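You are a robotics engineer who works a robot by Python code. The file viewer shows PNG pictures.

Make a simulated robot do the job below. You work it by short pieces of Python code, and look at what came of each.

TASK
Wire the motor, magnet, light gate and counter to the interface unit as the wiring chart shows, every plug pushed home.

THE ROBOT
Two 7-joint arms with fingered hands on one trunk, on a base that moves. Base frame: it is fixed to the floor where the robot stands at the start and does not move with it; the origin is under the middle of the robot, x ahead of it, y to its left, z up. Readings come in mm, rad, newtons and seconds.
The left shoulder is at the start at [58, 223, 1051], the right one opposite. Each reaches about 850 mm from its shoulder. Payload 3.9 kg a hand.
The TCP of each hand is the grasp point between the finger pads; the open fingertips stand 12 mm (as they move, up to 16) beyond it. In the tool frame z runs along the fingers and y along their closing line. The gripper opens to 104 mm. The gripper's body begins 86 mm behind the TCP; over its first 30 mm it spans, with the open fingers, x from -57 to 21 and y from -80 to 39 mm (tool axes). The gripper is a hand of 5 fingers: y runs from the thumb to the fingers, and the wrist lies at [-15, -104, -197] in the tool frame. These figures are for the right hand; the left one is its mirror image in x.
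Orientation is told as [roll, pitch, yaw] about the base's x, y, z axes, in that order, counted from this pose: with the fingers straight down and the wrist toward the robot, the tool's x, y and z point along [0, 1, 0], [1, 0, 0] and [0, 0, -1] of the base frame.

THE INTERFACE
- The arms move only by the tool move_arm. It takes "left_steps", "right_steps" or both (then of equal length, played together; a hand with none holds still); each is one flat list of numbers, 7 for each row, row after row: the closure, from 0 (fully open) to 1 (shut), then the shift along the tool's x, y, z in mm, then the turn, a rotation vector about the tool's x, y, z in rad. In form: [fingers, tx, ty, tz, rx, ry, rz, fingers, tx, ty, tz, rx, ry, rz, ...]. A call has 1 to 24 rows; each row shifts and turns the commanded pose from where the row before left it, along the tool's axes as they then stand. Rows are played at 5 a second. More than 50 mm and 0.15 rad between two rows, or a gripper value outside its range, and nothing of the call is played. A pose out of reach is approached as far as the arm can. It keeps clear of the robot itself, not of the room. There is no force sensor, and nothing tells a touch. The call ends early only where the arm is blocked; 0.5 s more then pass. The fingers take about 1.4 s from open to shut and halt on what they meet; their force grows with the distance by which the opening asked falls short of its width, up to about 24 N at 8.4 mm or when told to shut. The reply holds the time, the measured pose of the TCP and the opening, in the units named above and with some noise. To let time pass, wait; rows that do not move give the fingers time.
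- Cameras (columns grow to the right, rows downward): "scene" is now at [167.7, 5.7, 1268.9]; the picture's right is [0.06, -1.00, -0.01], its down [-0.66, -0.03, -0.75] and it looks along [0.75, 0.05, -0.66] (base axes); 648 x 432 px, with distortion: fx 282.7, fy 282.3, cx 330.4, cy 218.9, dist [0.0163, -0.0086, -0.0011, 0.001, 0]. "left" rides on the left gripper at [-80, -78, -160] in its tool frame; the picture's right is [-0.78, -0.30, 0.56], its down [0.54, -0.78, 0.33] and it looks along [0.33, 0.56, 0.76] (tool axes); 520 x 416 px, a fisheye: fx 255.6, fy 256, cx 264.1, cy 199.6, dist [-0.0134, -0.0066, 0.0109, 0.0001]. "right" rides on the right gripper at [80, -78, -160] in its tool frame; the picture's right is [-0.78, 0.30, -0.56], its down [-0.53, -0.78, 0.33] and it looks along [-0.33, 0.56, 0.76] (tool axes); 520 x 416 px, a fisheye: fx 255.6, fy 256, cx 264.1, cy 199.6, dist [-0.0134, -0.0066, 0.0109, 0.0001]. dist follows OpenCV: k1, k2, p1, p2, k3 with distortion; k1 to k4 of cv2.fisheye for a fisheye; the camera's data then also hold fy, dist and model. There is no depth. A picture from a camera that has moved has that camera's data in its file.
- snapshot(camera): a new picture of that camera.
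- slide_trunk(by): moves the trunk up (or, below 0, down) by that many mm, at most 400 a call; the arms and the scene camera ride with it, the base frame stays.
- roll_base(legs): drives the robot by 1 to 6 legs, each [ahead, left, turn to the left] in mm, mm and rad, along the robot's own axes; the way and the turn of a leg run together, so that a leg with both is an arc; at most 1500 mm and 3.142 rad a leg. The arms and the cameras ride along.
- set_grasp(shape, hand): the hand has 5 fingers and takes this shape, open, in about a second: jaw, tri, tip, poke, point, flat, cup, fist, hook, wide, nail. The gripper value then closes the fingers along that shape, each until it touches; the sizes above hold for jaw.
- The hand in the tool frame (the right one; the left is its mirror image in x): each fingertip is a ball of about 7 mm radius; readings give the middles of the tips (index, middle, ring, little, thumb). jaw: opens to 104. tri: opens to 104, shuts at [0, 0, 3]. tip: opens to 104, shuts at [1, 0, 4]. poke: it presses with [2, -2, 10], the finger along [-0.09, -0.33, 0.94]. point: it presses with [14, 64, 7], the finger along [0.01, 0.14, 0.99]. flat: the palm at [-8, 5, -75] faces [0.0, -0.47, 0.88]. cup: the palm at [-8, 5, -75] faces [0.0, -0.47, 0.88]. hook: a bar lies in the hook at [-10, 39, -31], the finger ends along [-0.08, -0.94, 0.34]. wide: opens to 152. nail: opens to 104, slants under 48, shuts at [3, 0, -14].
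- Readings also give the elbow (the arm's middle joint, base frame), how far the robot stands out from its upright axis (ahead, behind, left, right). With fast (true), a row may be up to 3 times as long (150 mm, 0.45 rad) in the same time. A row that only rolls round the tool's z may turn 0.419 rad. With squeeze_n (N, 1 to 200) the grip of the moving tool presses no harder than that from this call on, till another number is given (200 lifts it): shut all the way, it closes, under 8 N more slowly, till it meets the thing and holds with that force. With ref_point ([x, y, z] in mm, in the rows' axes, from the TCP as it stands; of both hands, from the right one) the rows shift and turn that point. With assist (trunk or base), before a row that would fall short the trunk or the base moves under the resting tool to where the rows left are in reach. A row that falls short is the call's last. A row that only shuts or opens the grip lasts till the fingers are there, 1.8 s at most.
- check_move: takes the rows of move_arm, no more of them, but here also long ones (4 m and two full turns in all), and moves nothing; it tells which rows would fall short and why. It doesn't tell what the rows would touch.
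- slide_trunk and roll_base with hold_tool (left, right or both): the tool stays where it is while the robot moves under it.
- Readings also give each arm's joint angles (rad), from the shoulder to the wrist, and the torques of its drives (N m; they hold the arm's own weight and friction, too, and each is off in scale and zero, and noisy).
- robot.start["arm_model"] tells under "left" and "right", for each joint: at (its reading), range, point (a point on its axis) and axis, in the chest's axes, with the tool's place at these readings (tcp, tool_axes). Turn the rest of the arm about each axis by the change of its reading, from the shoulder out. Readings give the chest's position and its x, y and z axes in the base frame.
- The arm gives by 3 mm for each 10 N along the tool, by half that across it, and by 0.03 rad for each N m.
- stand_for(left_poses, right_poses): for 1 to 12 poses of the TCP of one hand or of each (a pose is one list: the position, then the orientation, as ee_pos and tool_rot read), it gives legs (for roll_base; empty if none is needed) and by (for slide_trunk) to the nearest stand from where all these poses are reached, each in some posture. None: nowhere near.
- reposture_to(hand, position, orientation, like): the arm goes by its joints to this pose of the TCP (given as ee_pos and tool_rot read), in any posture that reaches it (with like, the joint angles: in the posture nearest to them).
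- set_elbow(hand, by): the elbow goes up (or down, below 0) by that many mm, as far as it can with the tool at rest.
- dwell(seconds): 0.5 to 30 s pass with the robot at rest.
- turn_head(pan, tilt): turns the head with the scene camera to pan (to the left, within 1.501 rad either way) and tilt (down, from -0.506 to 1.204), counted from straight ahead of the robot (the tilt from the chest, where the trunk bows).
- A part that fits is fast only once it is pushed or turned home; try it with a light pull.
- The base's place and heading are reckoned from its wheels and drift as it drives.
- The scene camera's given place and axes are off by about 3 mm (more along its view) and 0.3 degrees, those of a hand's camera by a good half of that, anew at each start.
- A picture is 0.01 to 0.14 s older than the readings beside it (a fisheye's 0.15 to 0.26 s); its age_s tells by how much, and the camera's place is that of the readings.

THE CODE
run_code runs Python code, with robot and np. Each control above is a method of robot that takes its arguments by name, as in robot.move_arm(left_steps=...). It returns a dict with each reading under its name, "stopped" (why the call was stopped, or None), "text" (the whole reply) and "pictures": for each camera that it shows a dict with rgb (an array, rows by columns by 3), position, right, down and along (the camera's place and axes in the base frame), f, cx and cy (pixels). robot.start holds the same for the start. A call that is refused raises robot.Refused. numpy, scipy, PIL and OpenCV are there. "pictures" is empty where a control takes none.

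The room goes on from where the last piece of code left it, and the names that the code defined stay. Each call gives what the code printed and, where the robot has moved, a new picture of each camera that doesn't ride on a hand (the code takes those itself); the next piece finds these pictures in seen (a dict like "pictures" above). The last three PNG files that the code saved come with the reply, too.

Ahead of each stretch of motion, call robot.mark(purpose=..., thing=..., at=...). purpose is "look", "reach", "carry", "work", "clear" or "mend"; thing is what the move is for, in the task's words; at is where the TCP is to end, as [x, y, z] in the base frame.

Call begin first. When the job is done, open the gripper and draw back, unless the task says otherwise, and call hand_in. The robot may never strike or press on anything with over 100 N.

Request:
begin()

```text
The code runs in /workdir/runs/start0.
time: 0.0
left_ee_pos: [510.8, 222.5, 1131.0]
left_tool_rot: [-0.002, 0.003, 0.001]
left_grip_width: 103.6
left_shape: jaw
left_fingertips: [[-6.2, 57.7, 3.2], [11.0, 59.0, 3.5], [27.8, 60.5, -0.4], [43.8, 57.1, -18.6], [0.3, -58.7, 1.3]]
left_joint angles: [1.951, 0.728, -0.904, 1.705, 1.279, -1.962, 0.812]
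left_joint torques: [12.42, -0.92, 3.03, -0.92, -0.5, 0.61, -0.17]
left_elbow: [303.9, 429.2, 1119.4]
right_ee_pos: [458.0, -209.3, 1075.2]
right_tool_rot: [0.0, 0.002, 0.001]
right_grip_width: 103.4
right_shape: jaw
right_fingertips: [[6.8, 58.3, 3.2], [-10.6, 59.4, 4.9], [-28.6, 58.3, 0.6], [-42.8, 57.6, -18.8], [0.0, -58.9, 1.8]]
right_joint angles: [1.869, 0.846, -0.918, 2.023, -1.777, 1.934, -2.114]
right_joint torques: [12.19, -1.5, 5.16, -2.06, -0.56, -0.53, 0.06]
right_elbow: [284.4, -456.8, 1091.6]
trunk travel left (down, up): [-175.0, 216.0]
robot x, y, heading: [2.1, -2.7, 0.003]
stands out: [587.0, 424.0, 509.0, 535.0]
chest position: [20.2, 1.2, 1057.7]
chest axes: [[0.9857, 0.0, -0.1685], [0.0, 1.0, 0.0001], [0.1685, 0.0, 0.9857]]
head pan, tilt: [0.063, 0.553]
at 0 s; pictures: scene
```

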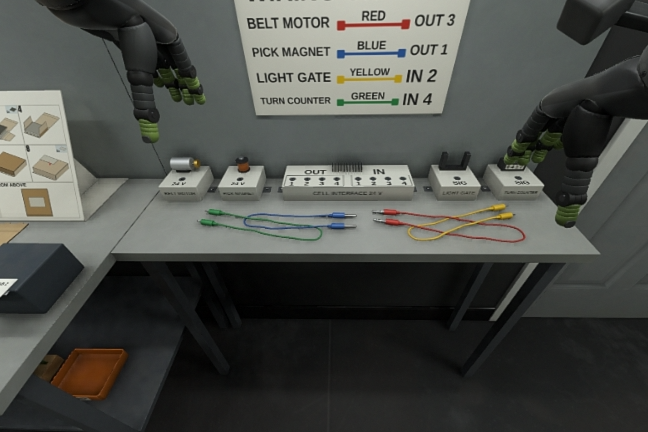

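```python
from PIL import Image
import cv2, json
print(robot.start.keys())
print(robot.start['arm_model'])
S={}
for c in ['scene','left','right']:
    r=robot.snapshot(camera=c)
    p=r['pictures'][c]; S[c]=p
    print(c,{k:v for k,v in p.items() if k!='rgb'})
im=S['scene']['rgb']
Image.fromarray(im[130:270,140:560]).resize((1680,560),Image.BICUBIC).save('a.png')
Image.fromarray(S['left']['rgb']).resize((1040,832),Image.BICUBIC).save('b.png')
Image.fromarray(S['right']['rgb']).resize((1040,832),Image.BICUBIC).save('c.png')
```

```text
dict_keys(['stopped', 'text', 'time', 'left_ee_pos', 'left_tool_rot', 'left_grip_width', 'left_shape', 'left_fingertips', 'left_joint angles', 'left_joint torques', 'left_elbow', 'right_ee_pos', 'right_tool_rot', 'right_grip_width', 'right_shape', 'right_fingertips', 'right_joint angles', 'right_joint torques', 'right_elbow', 'trunk travel left (down, up)', 'robot x, y, heading', 'stands out', 'chest position', 'chest axes', 'head pan, tilt', 'pictures', 'arm_model'])
{'left': {'at': [1.95075, 0.72745, -0.90321, 1.70484, 1.27985, -1.96192, 0.81228], 'range': [[-1.15192, 2.96706], [-0.40143, 2.56563], [-2.56563, 2.56563], [0.03491, 2.51327], [-2.86234, 2.86234], [-2.00713, 2.00713], [-3.00197, 3.00197]], 'point': [[37.8, 153.6, 0.4], [37.9, 223.1, 0.4], [106.0, 288.5, 27.7], [270.0, 429.2, 106.9], [299.8, 376.0, 184.7], [332.4, 238.2, 333.8], [372.5, 238.2, 296.1]], 'axis': [[0.0, -1.0, 0.0], [-0.3727, 0.0, 0.9279], [-0.6931, -0.6649, -0.2784], [0.6747, -0.4624, -0.5753], [-0.1589, 0.6701, -0.725], [-0.497, -0.6888, -0.5278], [-0.7281, 0.0001, 0.6855]], 'slides': [False, False, False, False, False, False, False], 'tcp': [468.7, 223.1, 157.0], 'tool_axes': [[-0.0008, 1.0, -0.001], [0.9856, 0.001, 0.169], [0.169, -0.0009, -0.9856]]}, 'right':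 {'at': [1.86907, 0.84648, -0.91752, 2.02249, -1.77587, 1.9333, -2.11342], 'range': [[-1.15192, 2.96706], [-0.40143, 2.56563], [-2.56563, 2.56563], [0.03491, 2.51327], [-2.86234, 2.86234], [-2.00713, 2.00713], [-3.00197, 3.00197]], 'point': [[37.8, -153.5, 0.4], [37.8, -223.0, 0.4], [100.1, -296.6, 19.6], [253.0, -457.8, 79.7], [274.8, -389.2, 147.4], [289.9, -224.7, 269.8], [329.9, -224.6, 232.1]], 'axis': [[0.0, -1.0, 0.0], [0.2957, -0.0001, -0.9553], [0.633, -0.7489, 0.196], [-0.6697, -0.4027, 0.624], [0.073, 0.8004, 0.595], [-0.5872, 0.5168, -0.623], [0.7279, 0.0003, -0.6857]], 'slides': [False, False, False, False, False, False, False], 'tcp': [426.1, -209.6, 93.0], 'tool_axes': [[0.0001, 1.0, 0.0006], [0.9857, -0.0002, 0.1686], [0.1686, 0.0005, -0.9857]]}}
scene {'position': array([ 167.7,    5.7, 1268.9]), 'right': array([ 0.0627, -0.998 , -0.0108]), 'down': array([-0.6607, -0.0334, -0.7499]), 'along': array([ 0.7481,  0.0541, -0.6614]), 'f': 282.7, 'cx': 330.4, 'cy': 218.9, 'fy': 282.3, 'dist': array([ 0.0163, -0.0086, -0.0011,  0.001 ,  0.    ]), 'model': 'radial', 'age_s': 0.02}
left {'position': array([ 433.4,  143.2, 1290.3]), 'right': array([-0.296 , -0.777 , -0.5555]), 'down': array([-0.778 ,  0.5336, -0.3318]), 'along': array([ 0.5542,  0.334 , -0.7624]), 'f': 255.6, 'cx': 264.1, 'cy': 199.6, 'fy': 256.0, 'dist': array([-0.0134, -0.0066,  0.0109,  0.0001]), 'model': 'fisheye', 'age_s': 0.224}
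right {'position': array([ 381.6, -129.5, 1235.7]), 'right': array([ 0.2961, -0.7776,  0.5546]), 'down': array([-0.7772, -0.5337, -0.3334]), 'along': array([ 0.5553, -0.3323, -0.7624]), 'f': 255.6, 'cx': 264.1, 'cy': 199.6, 'fy': 256.0, 'dist': array([-0.0134, -0.0066,  0.0109,  0.0001]), 'model': 'fisheye', 'age_s': 0.199}
at 0 s; pictures: a.png, b.png, c.png
```

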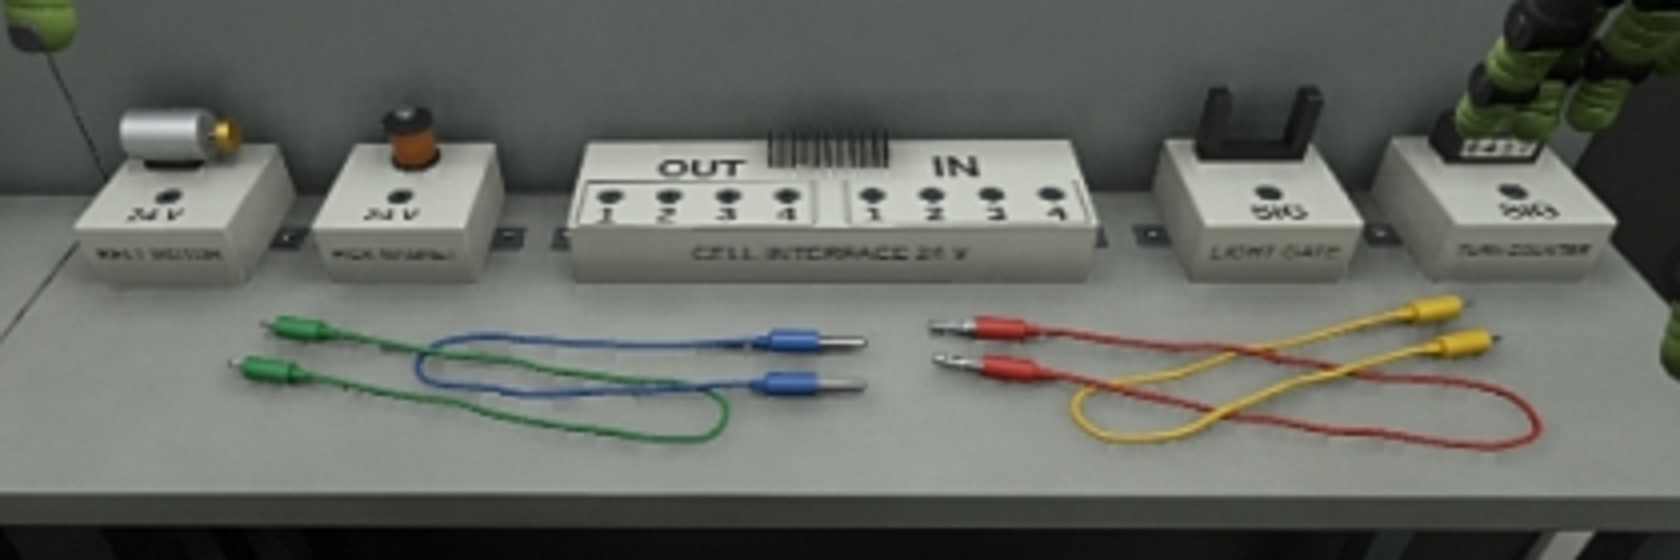

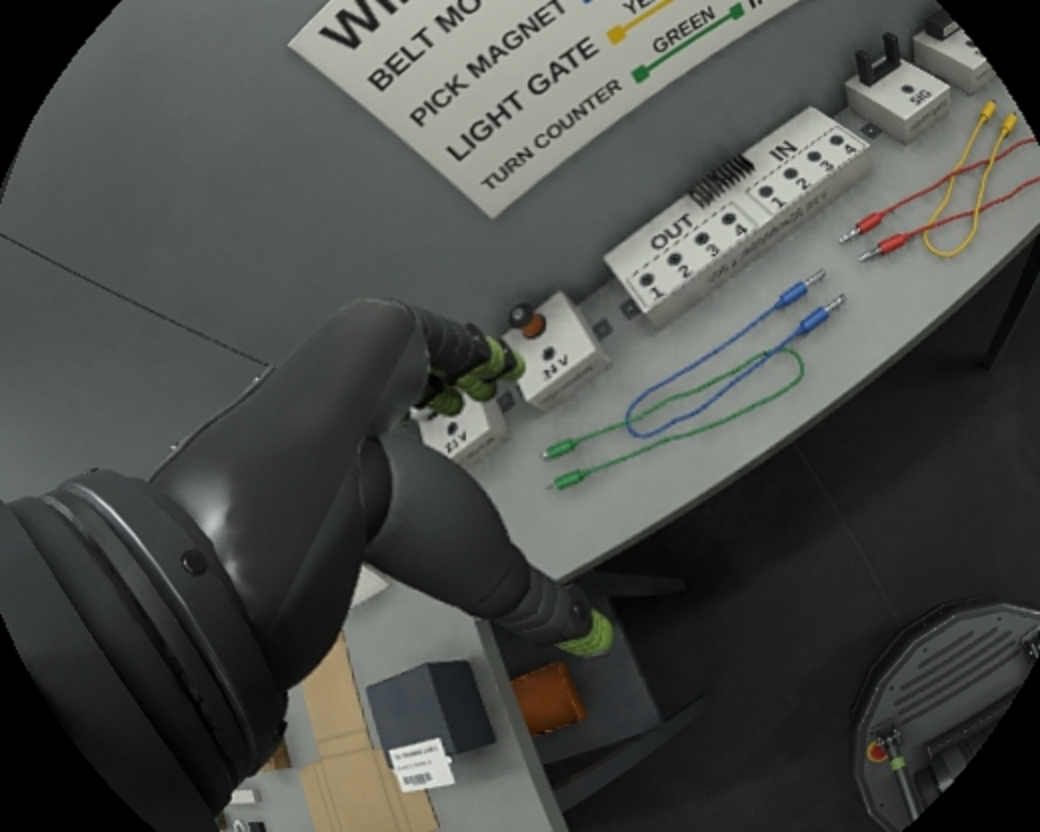

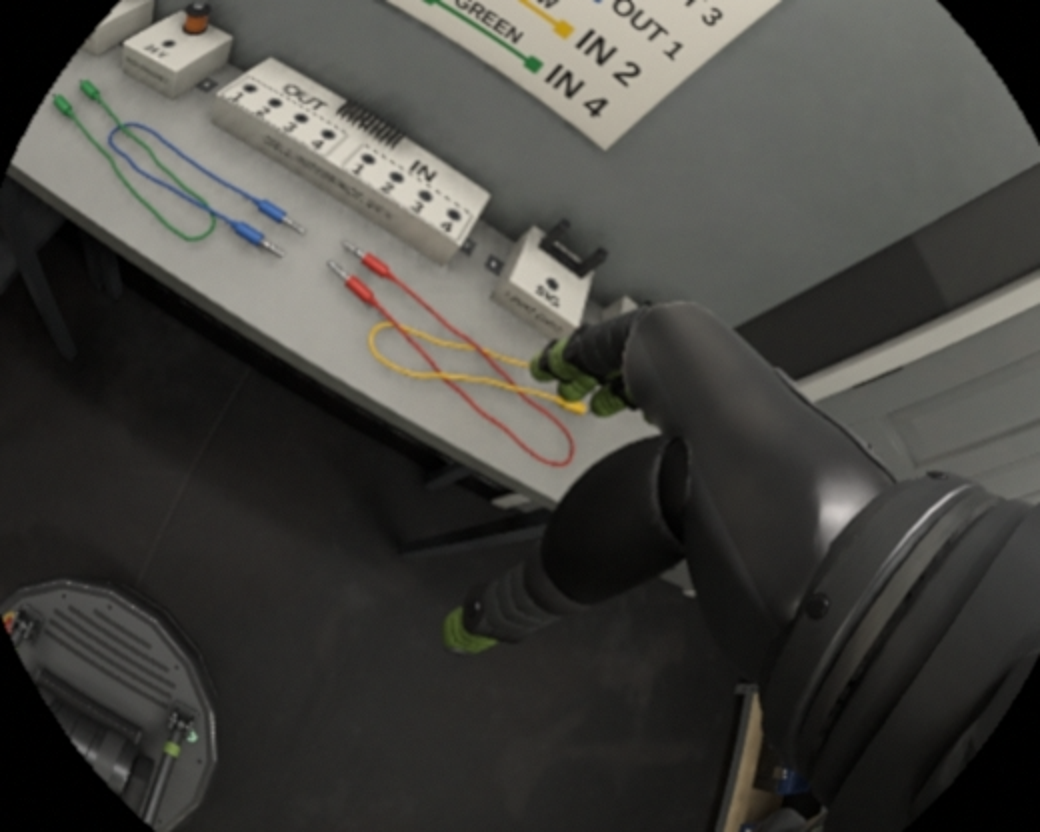

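```python
from scipy.spatial.transform import Rotation as Rot
np.set_printoptions(precision=2,suppress=True,linewidth=160)
def camR(p): return np.stack([p['right'],p['down'],p['along']],1)
def Kof(p): return np.array([[p['f'],0,p['cx']],[0,p.get('fy',p['f']),p['cy']],[0,0,1.]])
def ray(p,uv):
    pt=np.array(uv,float).reshape(1,1,2)
    if p['model']=='fisheye': n=cv2.fisheye.undistortPoints(pt,Kof(p),np.array(p['dist'],float))
    else: n=cv2.undistortPoints(pt,Kof(p),np.array(p['dist'],float))
    d=camR(p)@np.array([n[0,0,0],n[0,0,1],1.]); return d/np.linalg.norm(d)
def proj(p,X):
    X=np.atleast_2d(np.array(X,float)); c=(X-p['position'])@camR(p)
    if p['model']=='fisheye':
        r=np.hypot(c[:,0],c[:,1]); th=np.arctan2(r,c[:,2]); k=p['dist']
        td=th*(1+k[0]*th**2+k[1]*th**4+k[2]*th**6+k[3]*th**8)
        s=td/np.maximum(r,1e-9)
        return np.stack([p['f']*c[:,0]*s+p['cx'],p['fy']*c[:,1]*s+p['cy']],1)
    uv,_=cv2.projectPoints(c.reshape(-1,1,3),np.zeros(3),np.zeros(3),Kof(p),np.array(p['dist'],float))
    return uv.reshape(-1,2)
def onz(p,uv,z):
    d=ray(p,uv); return p['position']+d*(z-p['position'][2])/d[2]
def tri(obs):
    A=np.zeros((3,3));b=np.zeros(3)
    for p,uv in obs:
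        d=ray(p,uv);M=np.eye(3)-np.outer(d,d);A+=M;b+=M@p['position']
    X=np.linalg.solve(A,b)
    return X,[np.round(proj(p,X)[0]-np.array(uv),1) for p,uv in obs]
from PIL import ImageDraw
def crop(p,x0,y0,x1,y1,s,name,marks=None,grid=10):
    im=Image.fromarray(p['rgb']).crop((x0,y0,x1,y1)).resize((int((x1-x0)*s),int((y1-y0)*s)),Image.BICUBIC)
    d=ImageDraw.Draw(im)
    if grid:
        for x in range((x0+grid-1)//grid*grid,x1,grid):
            X=(x-x0+.5)*s; d.line([X,0,X,6],fill=(255,255,0)); d.text((X+2,6),str(x),fill=(255,255,0))
        for y in range((y0+grid-1)//grid*grid,y1,grid):
            Y=(y-y0+.5)*s; d.line([0,Y,6,Y],fill=(255,255,0)); d.text((8,Y-5),str(y),fill=(255,255,0))
    if marks is not None:
        for u,v in marks:
            X=(u-x0+.5)*s;Y=(v-y0+.5)*s
            d.line([X-5,Y,X+5,Y],fill=(255,0,255));d.line([X,Y-5,X,Y+5],fill=(255,0,255))
    if name: im.save(name)
    return im
def darkc(p,uv,r=4):
    g=p['rgb'].astype(float).mean(2);u,v=uv
    for _ in range(4):
        x0,y0=int(round(u)),int(round(v))
        w=g[y0-r:y0+r+1,x0-r:x0+r+1];yy,xx=np.mgrid[y0-r:y0+r+1,x0-r:x0+r+1]
        m=np.clip((np.percentile(w,85)+w.min())/2+10-w,0,None)*(np.hypot(xx-u,yy-v)<=r+.3)
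        u=(m*xx).sum()/m.sum();v=(m*yy).sum()/m.sum()
    return np.array([u,v])
sc,L,R=S['scene'],S['left'],S['right']
f=lambda x,y:(140+x/4-.5,130+y/4-.5)
g=lambda x,y:(x/2-.5,y/2-.5)
socks={'motor':[f(168,196),g(453,428),None],'magnet':[f(400,196),g(548,354),g(168,44)],
'o1':[f(609,196),g(647,279),g(249,88)],'o2':[f(669,196),g(674,259),g(275,103)],'o3':[f(728,196),g(702,238),g(301,118)],'o4':[f(787,195),g(729,219),g(328,134)],
'i1':[f(872,195),g(765,191),g(368,159)],'i2':[f(931,195),g(791,174),g(397,177)],'i3':[f(991,194),g(814,157),g(425,196)],'i4':[f(1051,193),g(836,141),g(454,215)],
'gate':[f(1268,192),g(907,89),g(552,284)],'counter':[f(1513,191),g(968,43),None]}
SK={}
for k,v in socks.items():
    obs=[(p,darkc(p,uv,3)) for p,uv in zip([sc,L,R],v) if uv is not None]
    X,e=tri(obs);SK[k]=X;print(k,X,e)
crop(L,260,120,440,260,8,'a.png');crop(R,100,80,310,240,7,'b.png');crop(sc,220,0,480,125,4,'c.png')
```

```text
motor [785.47 449.78 848.89] [array([ 0.3, -0. ]), array([-0.2,  0.2])]
magnet [790.6  292.79 851.08] [array([ 0.1, -0.2]), array([-0.1,  0.2]), array([-0. ,  0.2])]
o1 [795.67 152.56 851.85] [array([-0.2, -0.3]), array([0., 0.]), array([0. , 0.3])]
o2 [797.33 113.63 852.01] [array([-0.3, -0.4]), array([ 0.1, -0.1]), array([0.1, 0.5])]
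o3 [798.27  74.61 853.15] [array([-0.5, -0.1]), array([ 0.2, -0.3]), array([0.1, 0.3])]
o4 [799.71  35.87 853.58] [array([-0.6, -0.1]), array([ 0.3, -0.4]), array([0.2, 0.4])]
i1 [801.87 -19.74 854.13] [array([-0.8,  0. ]), array([ 0.3, -0.5]), array([0.2, 0.4])]
i2 [803.2  -58.31 854.57] [array([-1. ,  0.1]), array([ 0.4, -0.6]), array([0.3, 0.5])]
i3 [805.01 -96.92 854.7 ] [array([-1.2,  0.1]), array([ 0.4, -0.7]), array([0.4, 0.6])]
i4 [ 806.14 -135.36  855.24] [array([-1.4,  0.1]), array([ 0.4, -0.7]), array([0.5, 0.7])]
gate [ 812.64 -274.14  854.89] [array([-2.1,  0.2]), array([ 0.4, -0.7]), array([0.9, 1. ])]
counter [ 813.73 -430.21  861.03] [array([ 0.2, -0.2]), array([-0. ,  0.1])]
at 0 s; pictures: a.png, b.png, c.png
```

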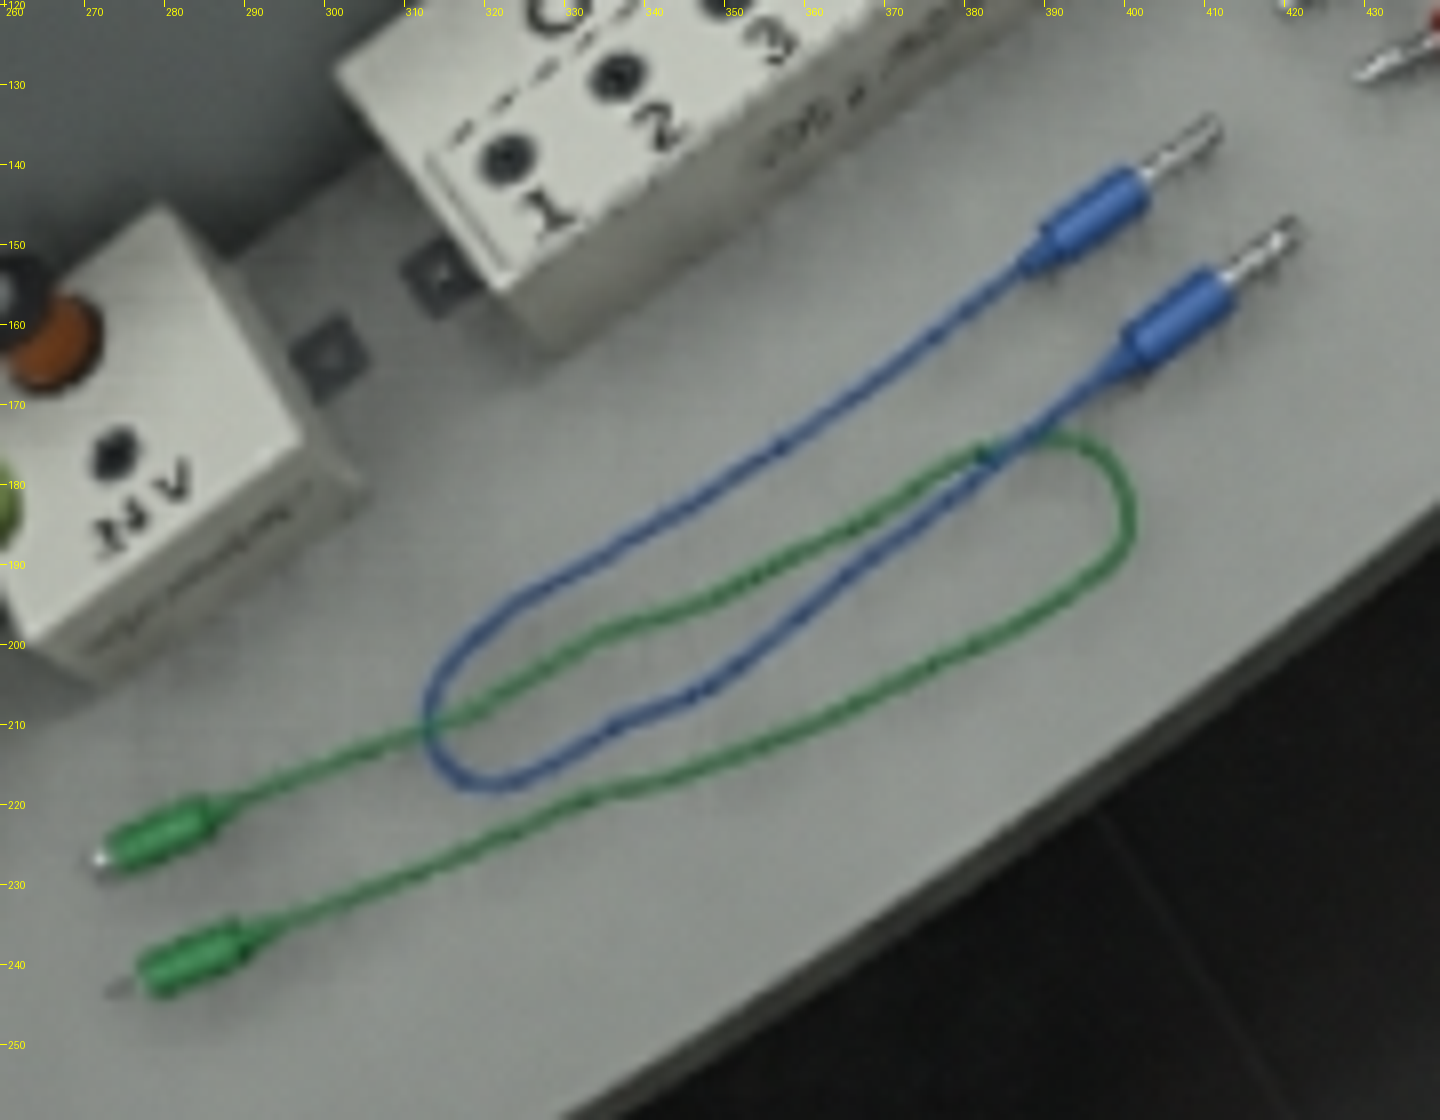

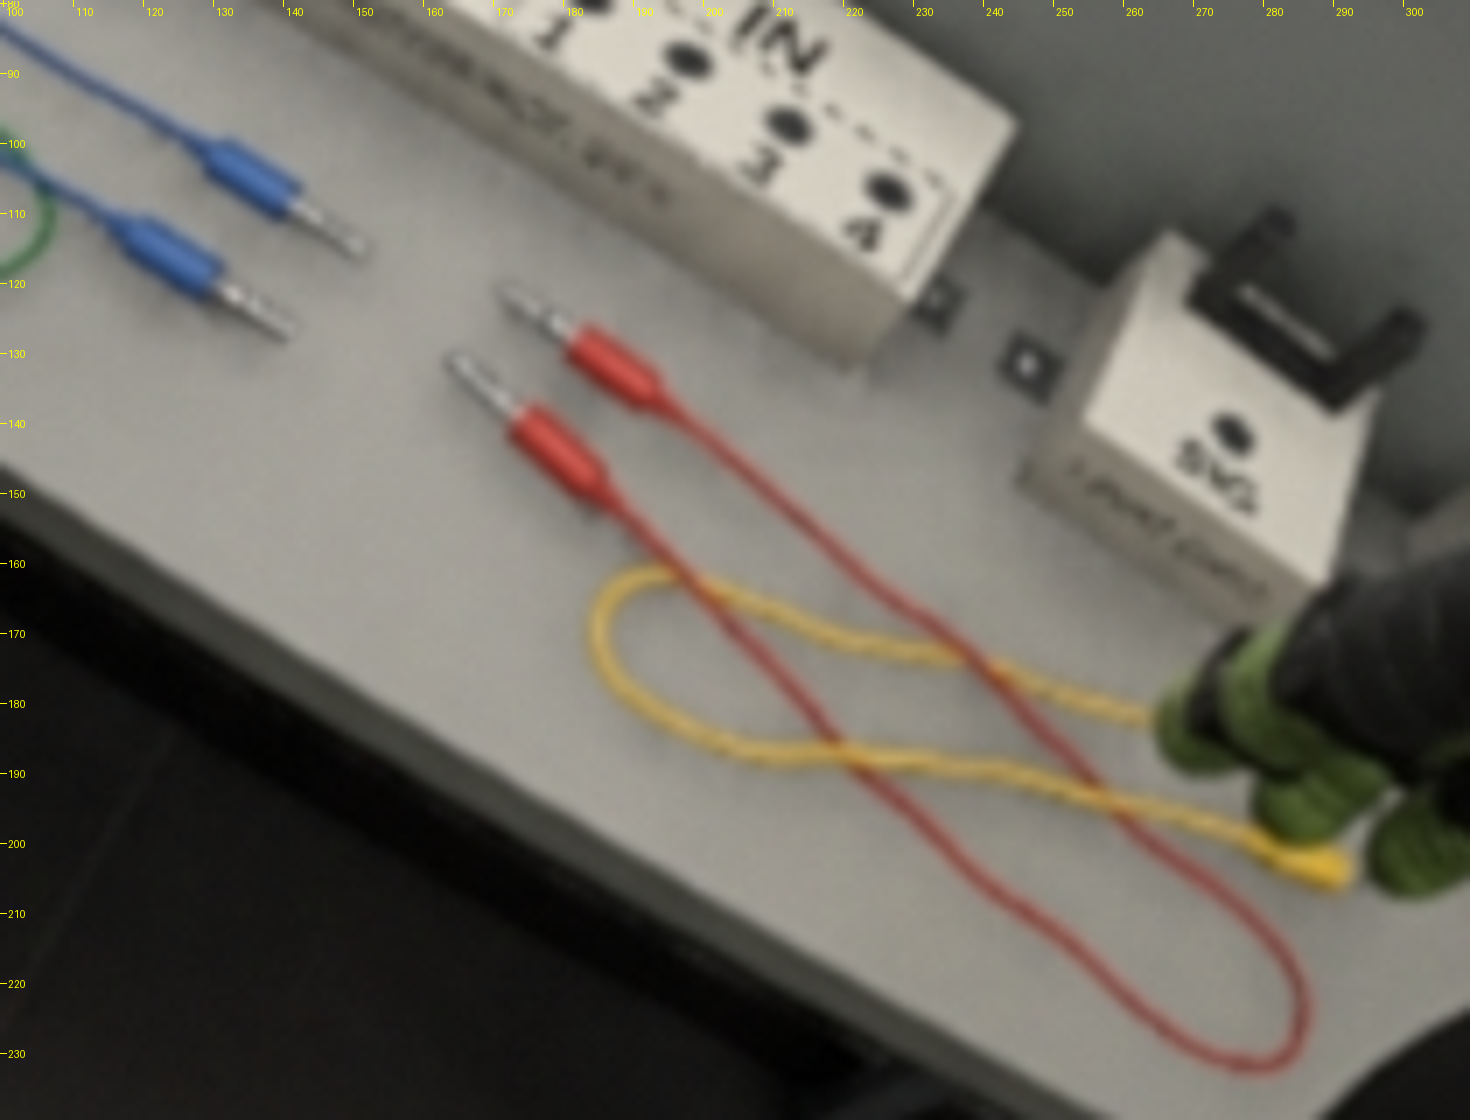

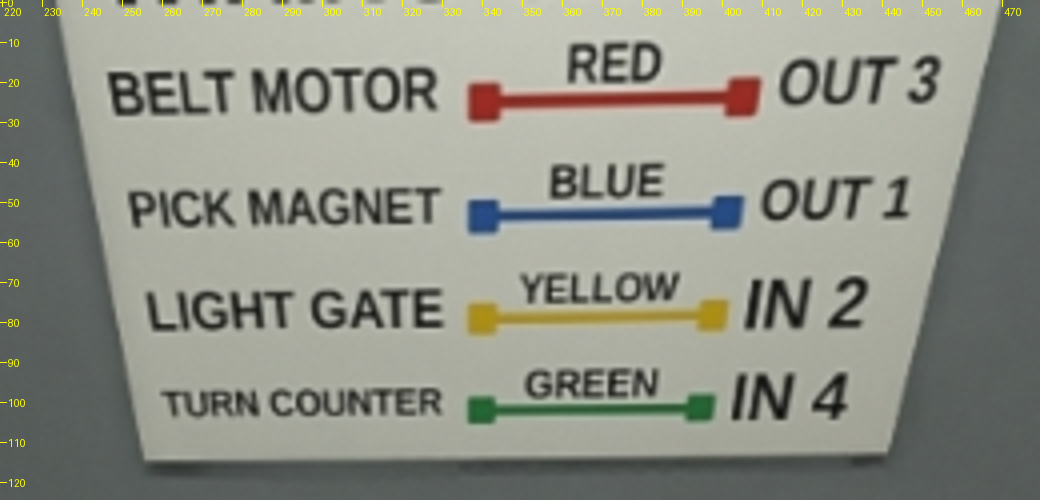

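```python
def stack(ims,name,horiz=False):
    if horiz:
        W=sum(i.width for i in ims);H=max(i.height for i in ims)
    else:
        W=max(i.width for i in ims);H=sum(i.height for i in ims)
    o=Image.new('RGB',(W,H));t=0
    for i in ims:
        o.paste(i,(t,0) if horiz else (0,t)); t+=i.width if horiz else i.height
    o.save(name)
stack([crop(sc,320,200,420,235,14,None,grid=5),crop(sc,190,200,290,235,14,None,grid=5),crop(sc,460,195,560,230,14,None,grid=5)],'a.png')
crop(L,380,40,520,170,9,'b.png',grid=5)
crop(R,20,20,200,160,8,'c.png',grid=5)
```

```text
at 0 s; pictures: a.png, b.png, c.png
```

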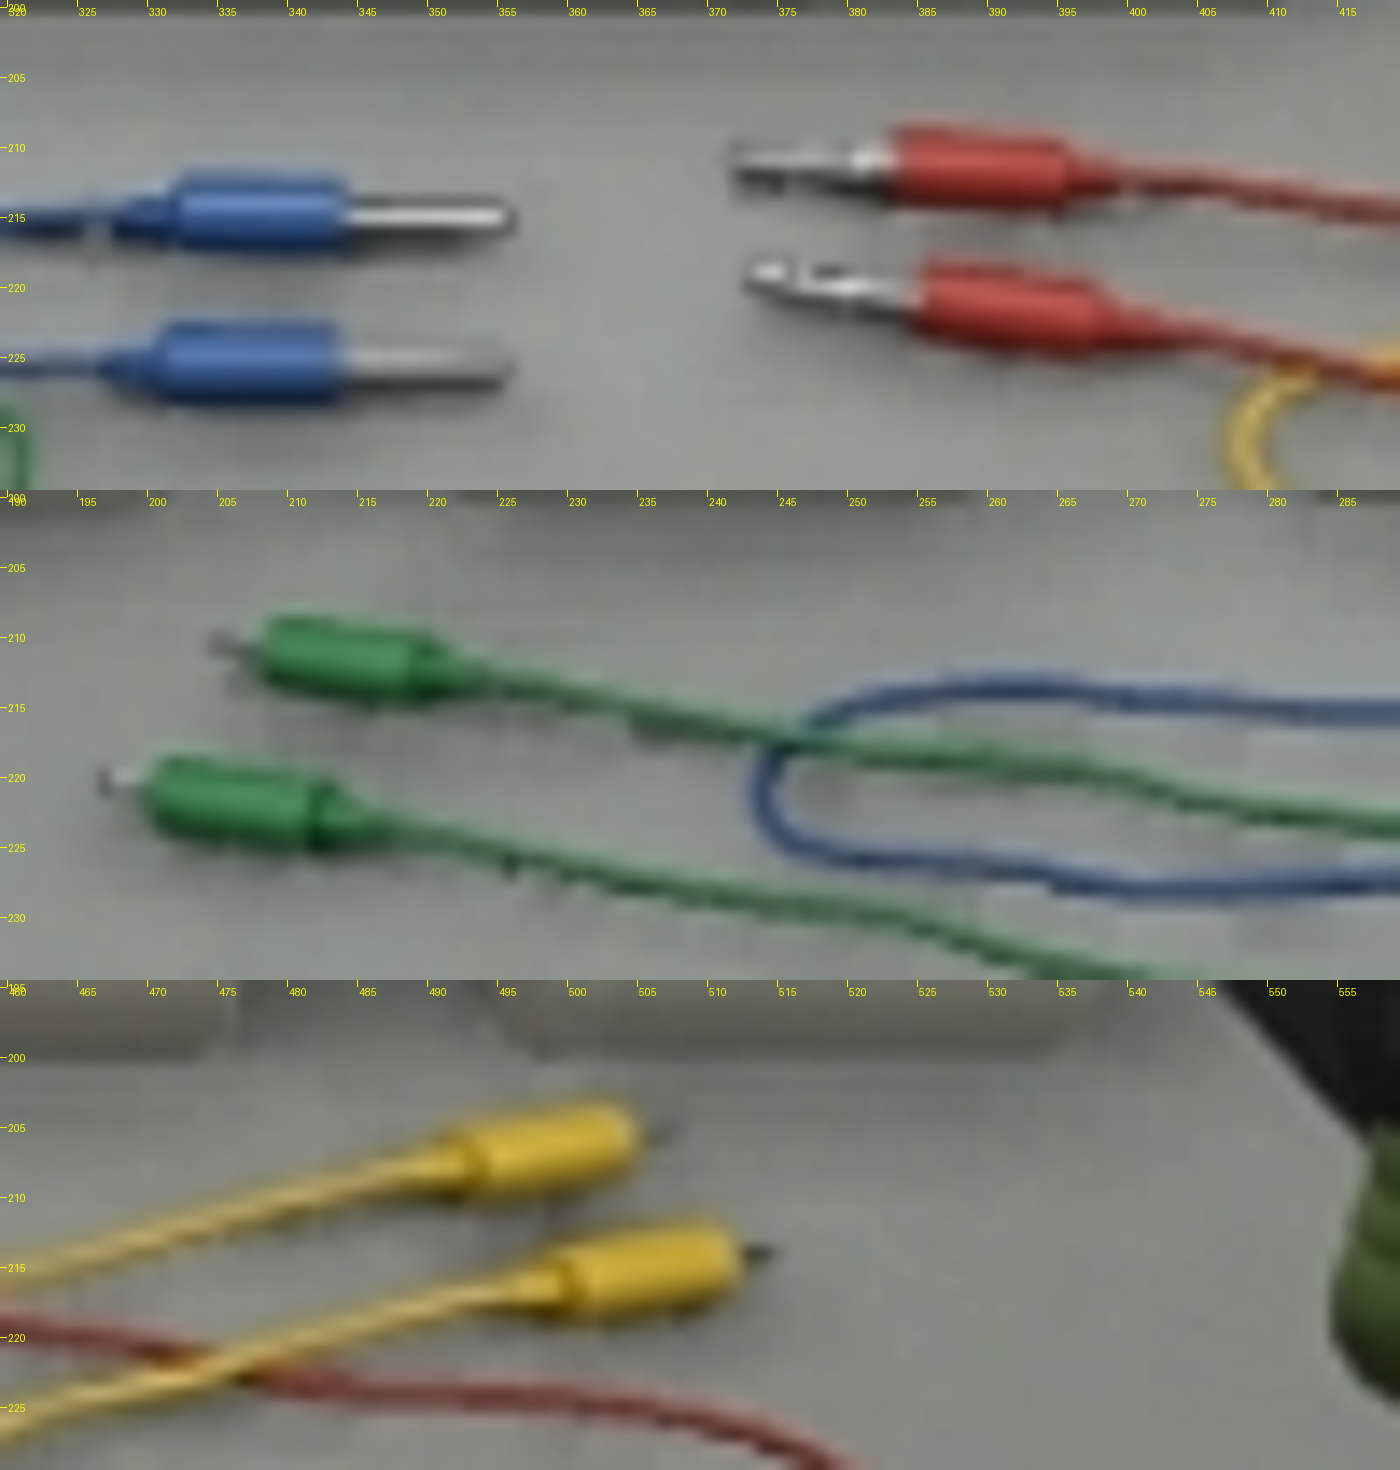

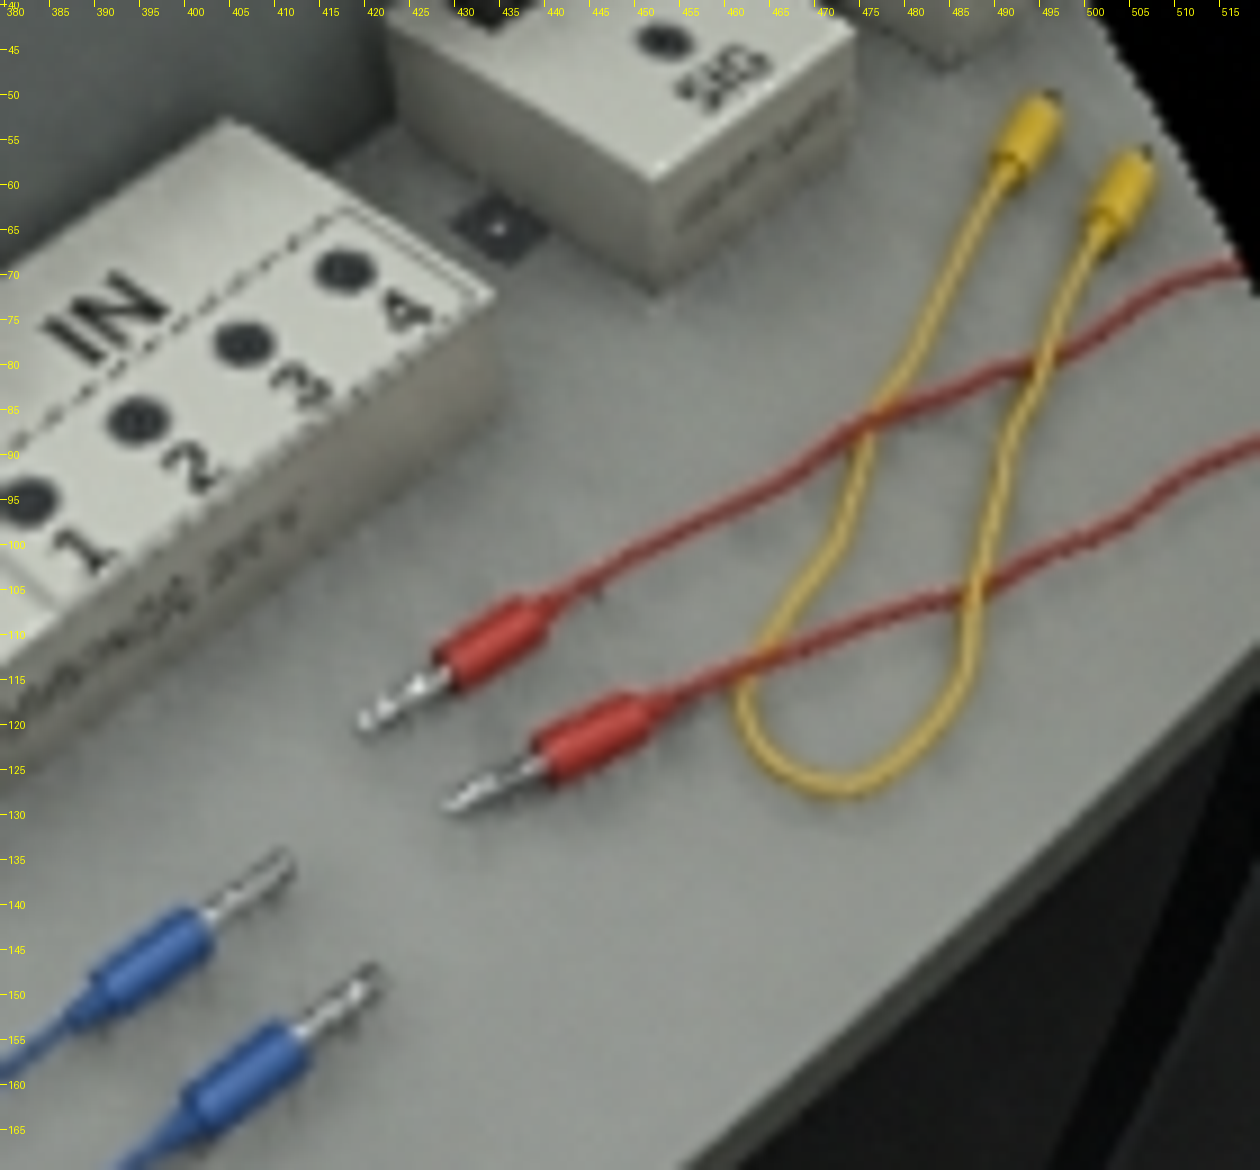

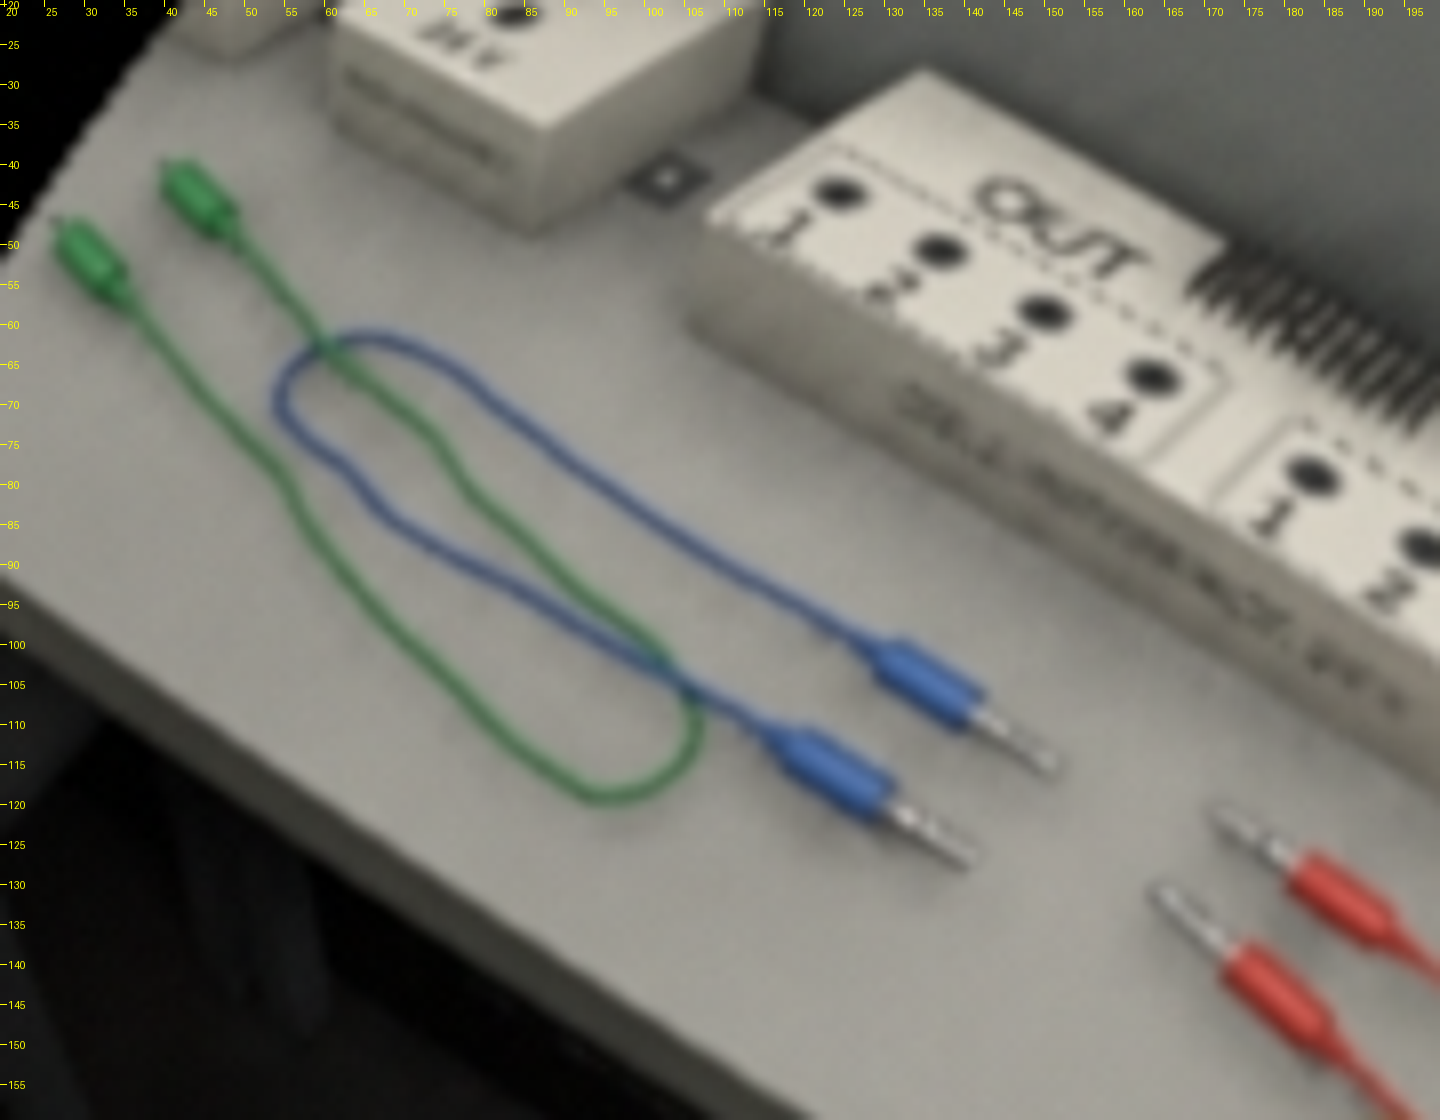

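```python
def px(x0,y0,s): return lambda x,y:(x0+x/s-.5,y0+y/s-.5)
a1=px(320,200,14);a2=lambda x,y:px(190,200,14)(x,y-490);a3=lambda x,y:px(460,195,14)(x,y-980)
b1=px(380,40,9);b0=px(260,120,8);c1=px(20,20,8);c0=px(100,80,7)
feat={
'bF_f':[a1(346,215),b1(205,924),c1(973,708)],'bF_r':[a1(174,213),b1(100,992),c1(886,660)],'bF_t':[a1(514,218),b1(292,860),c1(1060,770)],
'bN_f':[a1(340,363),b1(297,1040),c1(885,803)],'bN_r':[a1(160,364),b1(192,1112),c1(792,748)],'bN_t':[a1(512,370),b1(380,975),c1(978,862)],
'rF_f':[a1(893,166),b1(445,672),c1(1298,868)],'rF_r':[a1(1068,176),b1(540,613),c1(1385,932)],'rF_t':[a1(730,163),b1(358,726),c1(1212,810)],
'rN_f':[a1(918,300),b1(542,762),c1(1236,960)],'rN_r':[a1(1100,318),b1(645,712),c1(1320,1036)],'rN_t':[a1(745,280),b1(442,808),c1(1154,886)],
'gF_c':[a2(345,662),b0(160,833),c1(198,198)],'gN_c':[a2(240,803),b0(196,958),c1(89,259)],
'yF_c':[a3(548,1151),b1(1027,135),None],'yN_c':[a3(650,1272),b1(1120,190),None],
'scr1':[f(509,236),b0(330,357),c1(667,177)],'scr2':[f(1150,234),b1(499,229),c0(1028,365)],
'ic1':[f(566,226),b0(503,290),c1(706,217)],'ic2':[f(1099,226),b1(496,294),c0(908,300)],
'ic3':[f(584,141),b0(336,72),c1(926,68)],'ic4':[f(1073,138),b1(228,118),c0(1018,124)],
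'chart1':[(255.8,115.0),g(492,218),None],'chart2':[(441.6,113.0),None,g(605,150)],
}
for k,v in socks.items(): feat[k]=[darkc(p,uv,3) if uv is not None else None for p,uv in zip([sc,L,R],v)]
from scipy.optimize import least_squares
def adj(p,e):
    q=dict(p);Rm=camR(p)@Rot.from_rotvec(e[3:6]).as_matrix()
    q['position']=p['position']+camR(p)@e[:3];q['right'],q['down'],q['along']=Rm.T;return q
names=list(feat)
X0=np.array([tri([(p,uv) for p,uv in zip([sc,L,R],feat[k]) if uv is not None])[0] for k in names])
def res(x):
    cams=[adj(p,x[6*i:6*i+6]) for i,p in enumerate([sc,L,R])];X=x[20:].reshape(-1,3);r=[]
    for i,s in enumerate([1,.6,.6]):
        r+=list(x[6*i:6*i+3]/(2.2*s))+list(x[6*i+3:6*i+6]/(0.004*s if i==0 else 0.004))
    for k,Xk in zip(names,X):
        sg=.15 if k in socks else .5
        for p,uv in zip(cams,feat[k]):
            if uv is not None: r+=list((proj(p,Xk)[0]-uv)/sg)
        if k in socks: r.append((Xk[2]-x[18])/.3)
        if k[0] in 'brgy' and '_' in k: r.append((Xk[2]-x[19])/.7)
    return np.array(r)
sol=least_squares(res,np.r_[np.zeros(18),853,810,X0.ravel()],loss='soft_l1',x_scale='jac')
x=sol.x;print(x[:18].reshape(3,6)*[1,1,1,57.3,57.3,57.3],x[18:20],sol.cost)
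F=dict(zip(names,x[20:].reshape(-1,3)))
for k in names:print(k,F[k])
E0=x[:18].reshape(3,6).copy()
```

```text
[[-0.18 -0.52  8.62 -0.02 -0.29  0.24]
 [-0.35  0.14  0.46 -0.06 -0.18 -0.12]
 [ 0.55  1.11 -0.9  -0.09 -0.04  0.09]] [848.52 807.82] 54.70023527755913
bF_f [705.59  13.71 808.04]
bF_r [705.21  43.98 807.73]
bF_t [705.9  -15.62 807.91]
bN_f [666.77  13.64 807.97]
bN_r [665.88  44.26 807.75]
bN_t [668.06 -14.91 807.58]
rF_f [723.74 -82.94 807.82]
rF_r [ 721.86 -113.47  808.06]
rF_t [724.4  -54.22 807.68]
rN_f [688.09 -84.78 807.76]
rN_r [ 683.12 -114.88  808.06]
rN_t [693.09 -55.53 807.67]
gF_c [703.54 342.5  807.77]
gN_c [664.04 346.26 807.91]
yF_c [ 753.87 -370.59  807.75]
yN_c [ 721.28 -375.46  807.69]
scr1 [812.39 234.37 805.32]
scr2 [ 832.22 -210.36  804.89]
ic1 [763.53 176.27 849.08]
ic2 [ 779.52 -159.84  847.65]
ic3 [865.91 182.78 850.13]
ic4 [ 883.57 -156.57  847.85]
chart1 [870.74 243.74 990.28]
chart2 [ 881.6  -215.5   993.88]
motor [786.97 451.88 848.55]
magnet [793.78 295.79 848.49]
o1 [799.56 155.21 848.45]
o2 [801.47 116.12 848.47]
o3 [803.17  77.03 848.5 ]
o4 [804.96  38.05 848.51]
i1 [807.58 -18.02 848.52]
i2 [809.28 -56.96 848.54]
i3 [811.25 -95.96 848.52]
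i4 [ 812.84 -134.88  848.57]
gate [ 818.96 -274.82  848.43]
counter [ 825.79 -430.09  848.62]
at 0 s; pictures: none, as the robot has not moved
```

```python
scA=adj(sc,E0[0]);LA=adj(L,E0[1]);RA=adj(R,E0[2])
for n,uv,z in [('front L',(113,253),801),('front R',(600,253),801),('front mid',(350,253),801),('left table corner',(113,253),801),('left table near',(0,395),801),('left table back',(160,178),801),('bluebox',(83,262),860),('bluebox2',(58,243),860),('board',(84,220),801),('legL',(228,378),0),('legR',(465,375),0),('legR2',(452,328),0),('shelf',(185,330),250)]:
    print(n,onz(scA,uv,z))
for n,uv in [('base front',g(856,720)),('base2',g(900,632)),('base3',g(985,598))]: print(n,onz(LA,uv,250),onz(LA,uv,300))
for n,uv in [('base front',g(216,750)),('base2',g(160,620)),('base3',g(60,580))]: print(n,onz(RA,uv,250),onz(RA,uv,300))
cords={'blue':[(760,343),(640,345),(540,340),(480,336),(435,345),(418,365),(435,387),(520,393),(620,390),(750,385)],
'green':[(330,333),(420,350),(510,360),(600,375),(680,384),(720,395),(725,420),(700,438),(640,437),(540,422),(450,400),(370,388),(305,377)],
'red':[(1035,331),(1150,344),(1260,351),(1380,375),(1460,381),(1520,402),(1540,428),(1500,447),(1400,438),(1280,422),(1160,398),(1045,374)],
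'yellow':[(1402,314),(1300,338),(1200,366),(1100,387),(1076,405),(1095,433),(1140,440),(1200,422),(1300,382),(1432,350)]}
for k,v in cords.items():
    P=np.array([onz(scA,f(*u),803) for u in v]);print(k,np.linalg.norm(np.diff(P,axis=0),axis=1).sum());print(P[:,:2].round(0).tolist())
Image.fromarray(sc['rgb']).resize((1620,1080),Image.BICUBIC).save('a.png')
```

```text
front L [561.83 519.47 801.  ]
front R [ 612.65 -527.29  801.  ]
front mid [587.13  -2.   801.  ]
left table corner [561.83 519.47 801.  ]
left table near [282.01 510.36 801.  ]
left table back [859.2  570.42 801.  ]
bluebox [487.91 496.29 860.  ]
bluebox2 [532.64 582.92 860.  ]
board [664.79 664.09 801.  ]
legL [588.55 479.55   0.  ]
legR [ 657.51 -494.3     0.  ]
legR2 [ 860.67 -493.94    0.  ]
shelf [661.6  605.08 250.  ]
base front [166.94 212.94 250.  ] [179.76 209.61 300.  ]
base2 [284.57  72.31 250.  ] [291.74  75.74 300.  ]
base3 [ 246.85 -105.23  250.  ] [255.83 -93.27 300.  ]
base front [  81.82 -234.59  250.  ] [  96.96 -229.3   300.  ]
base2 [258.67 -52.42 250.  ] [264.85 -56.37 300.  ]
base3 [213.71 147.62 250.  ] [222.16 133.53 300.  ]
blue 440.9776213326074
[[709.0, 51.0], [703.0, 125.0], [705.0, 189.0], [707.0, 228.0], [698.0, 254.0], [678.0, 260.0], [659.0, 243.0], [656.0, 191.0], [662.0, 131.0], [670.0, 54.0]]
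green 550.4487160674167
[[706.0, 325.0], [692.0, 263.0], [686.0, 204.0], [674.0, 146.0], [669.0, 96.0], [660.0, 71.0], [639.0, 66.0], [624.0, 79.0], [623.0, 114.0], [633.0, 174.0], [648.0, 231.0], [657.0, 283.0], [664.0, 326.0]]
red 578.0244612030037
[[728.0, -121.0], [718.0, -190.0], [714.0, -255.0], [695.0, -319.0], [692.0, -363.0], [675.0, -390.0], [654.0, -392.0], [638.0, -364.0], [642.0, -312.0], [652.0, -250.0], [669.0, -186.0], [687.0, -122.0]]
yellow 491.72191380130675
[[754.0, -352.0], [727.0, -282.0], [699.0, -216.0], [677.0, -153.0], [661.0, -137.0], [638.0, -144.0], [634.0, -169.0], [650.0, -205.0], [687.0, -271.0], [719.0, -357.0]]
at 0 s; pictures: a.png
```

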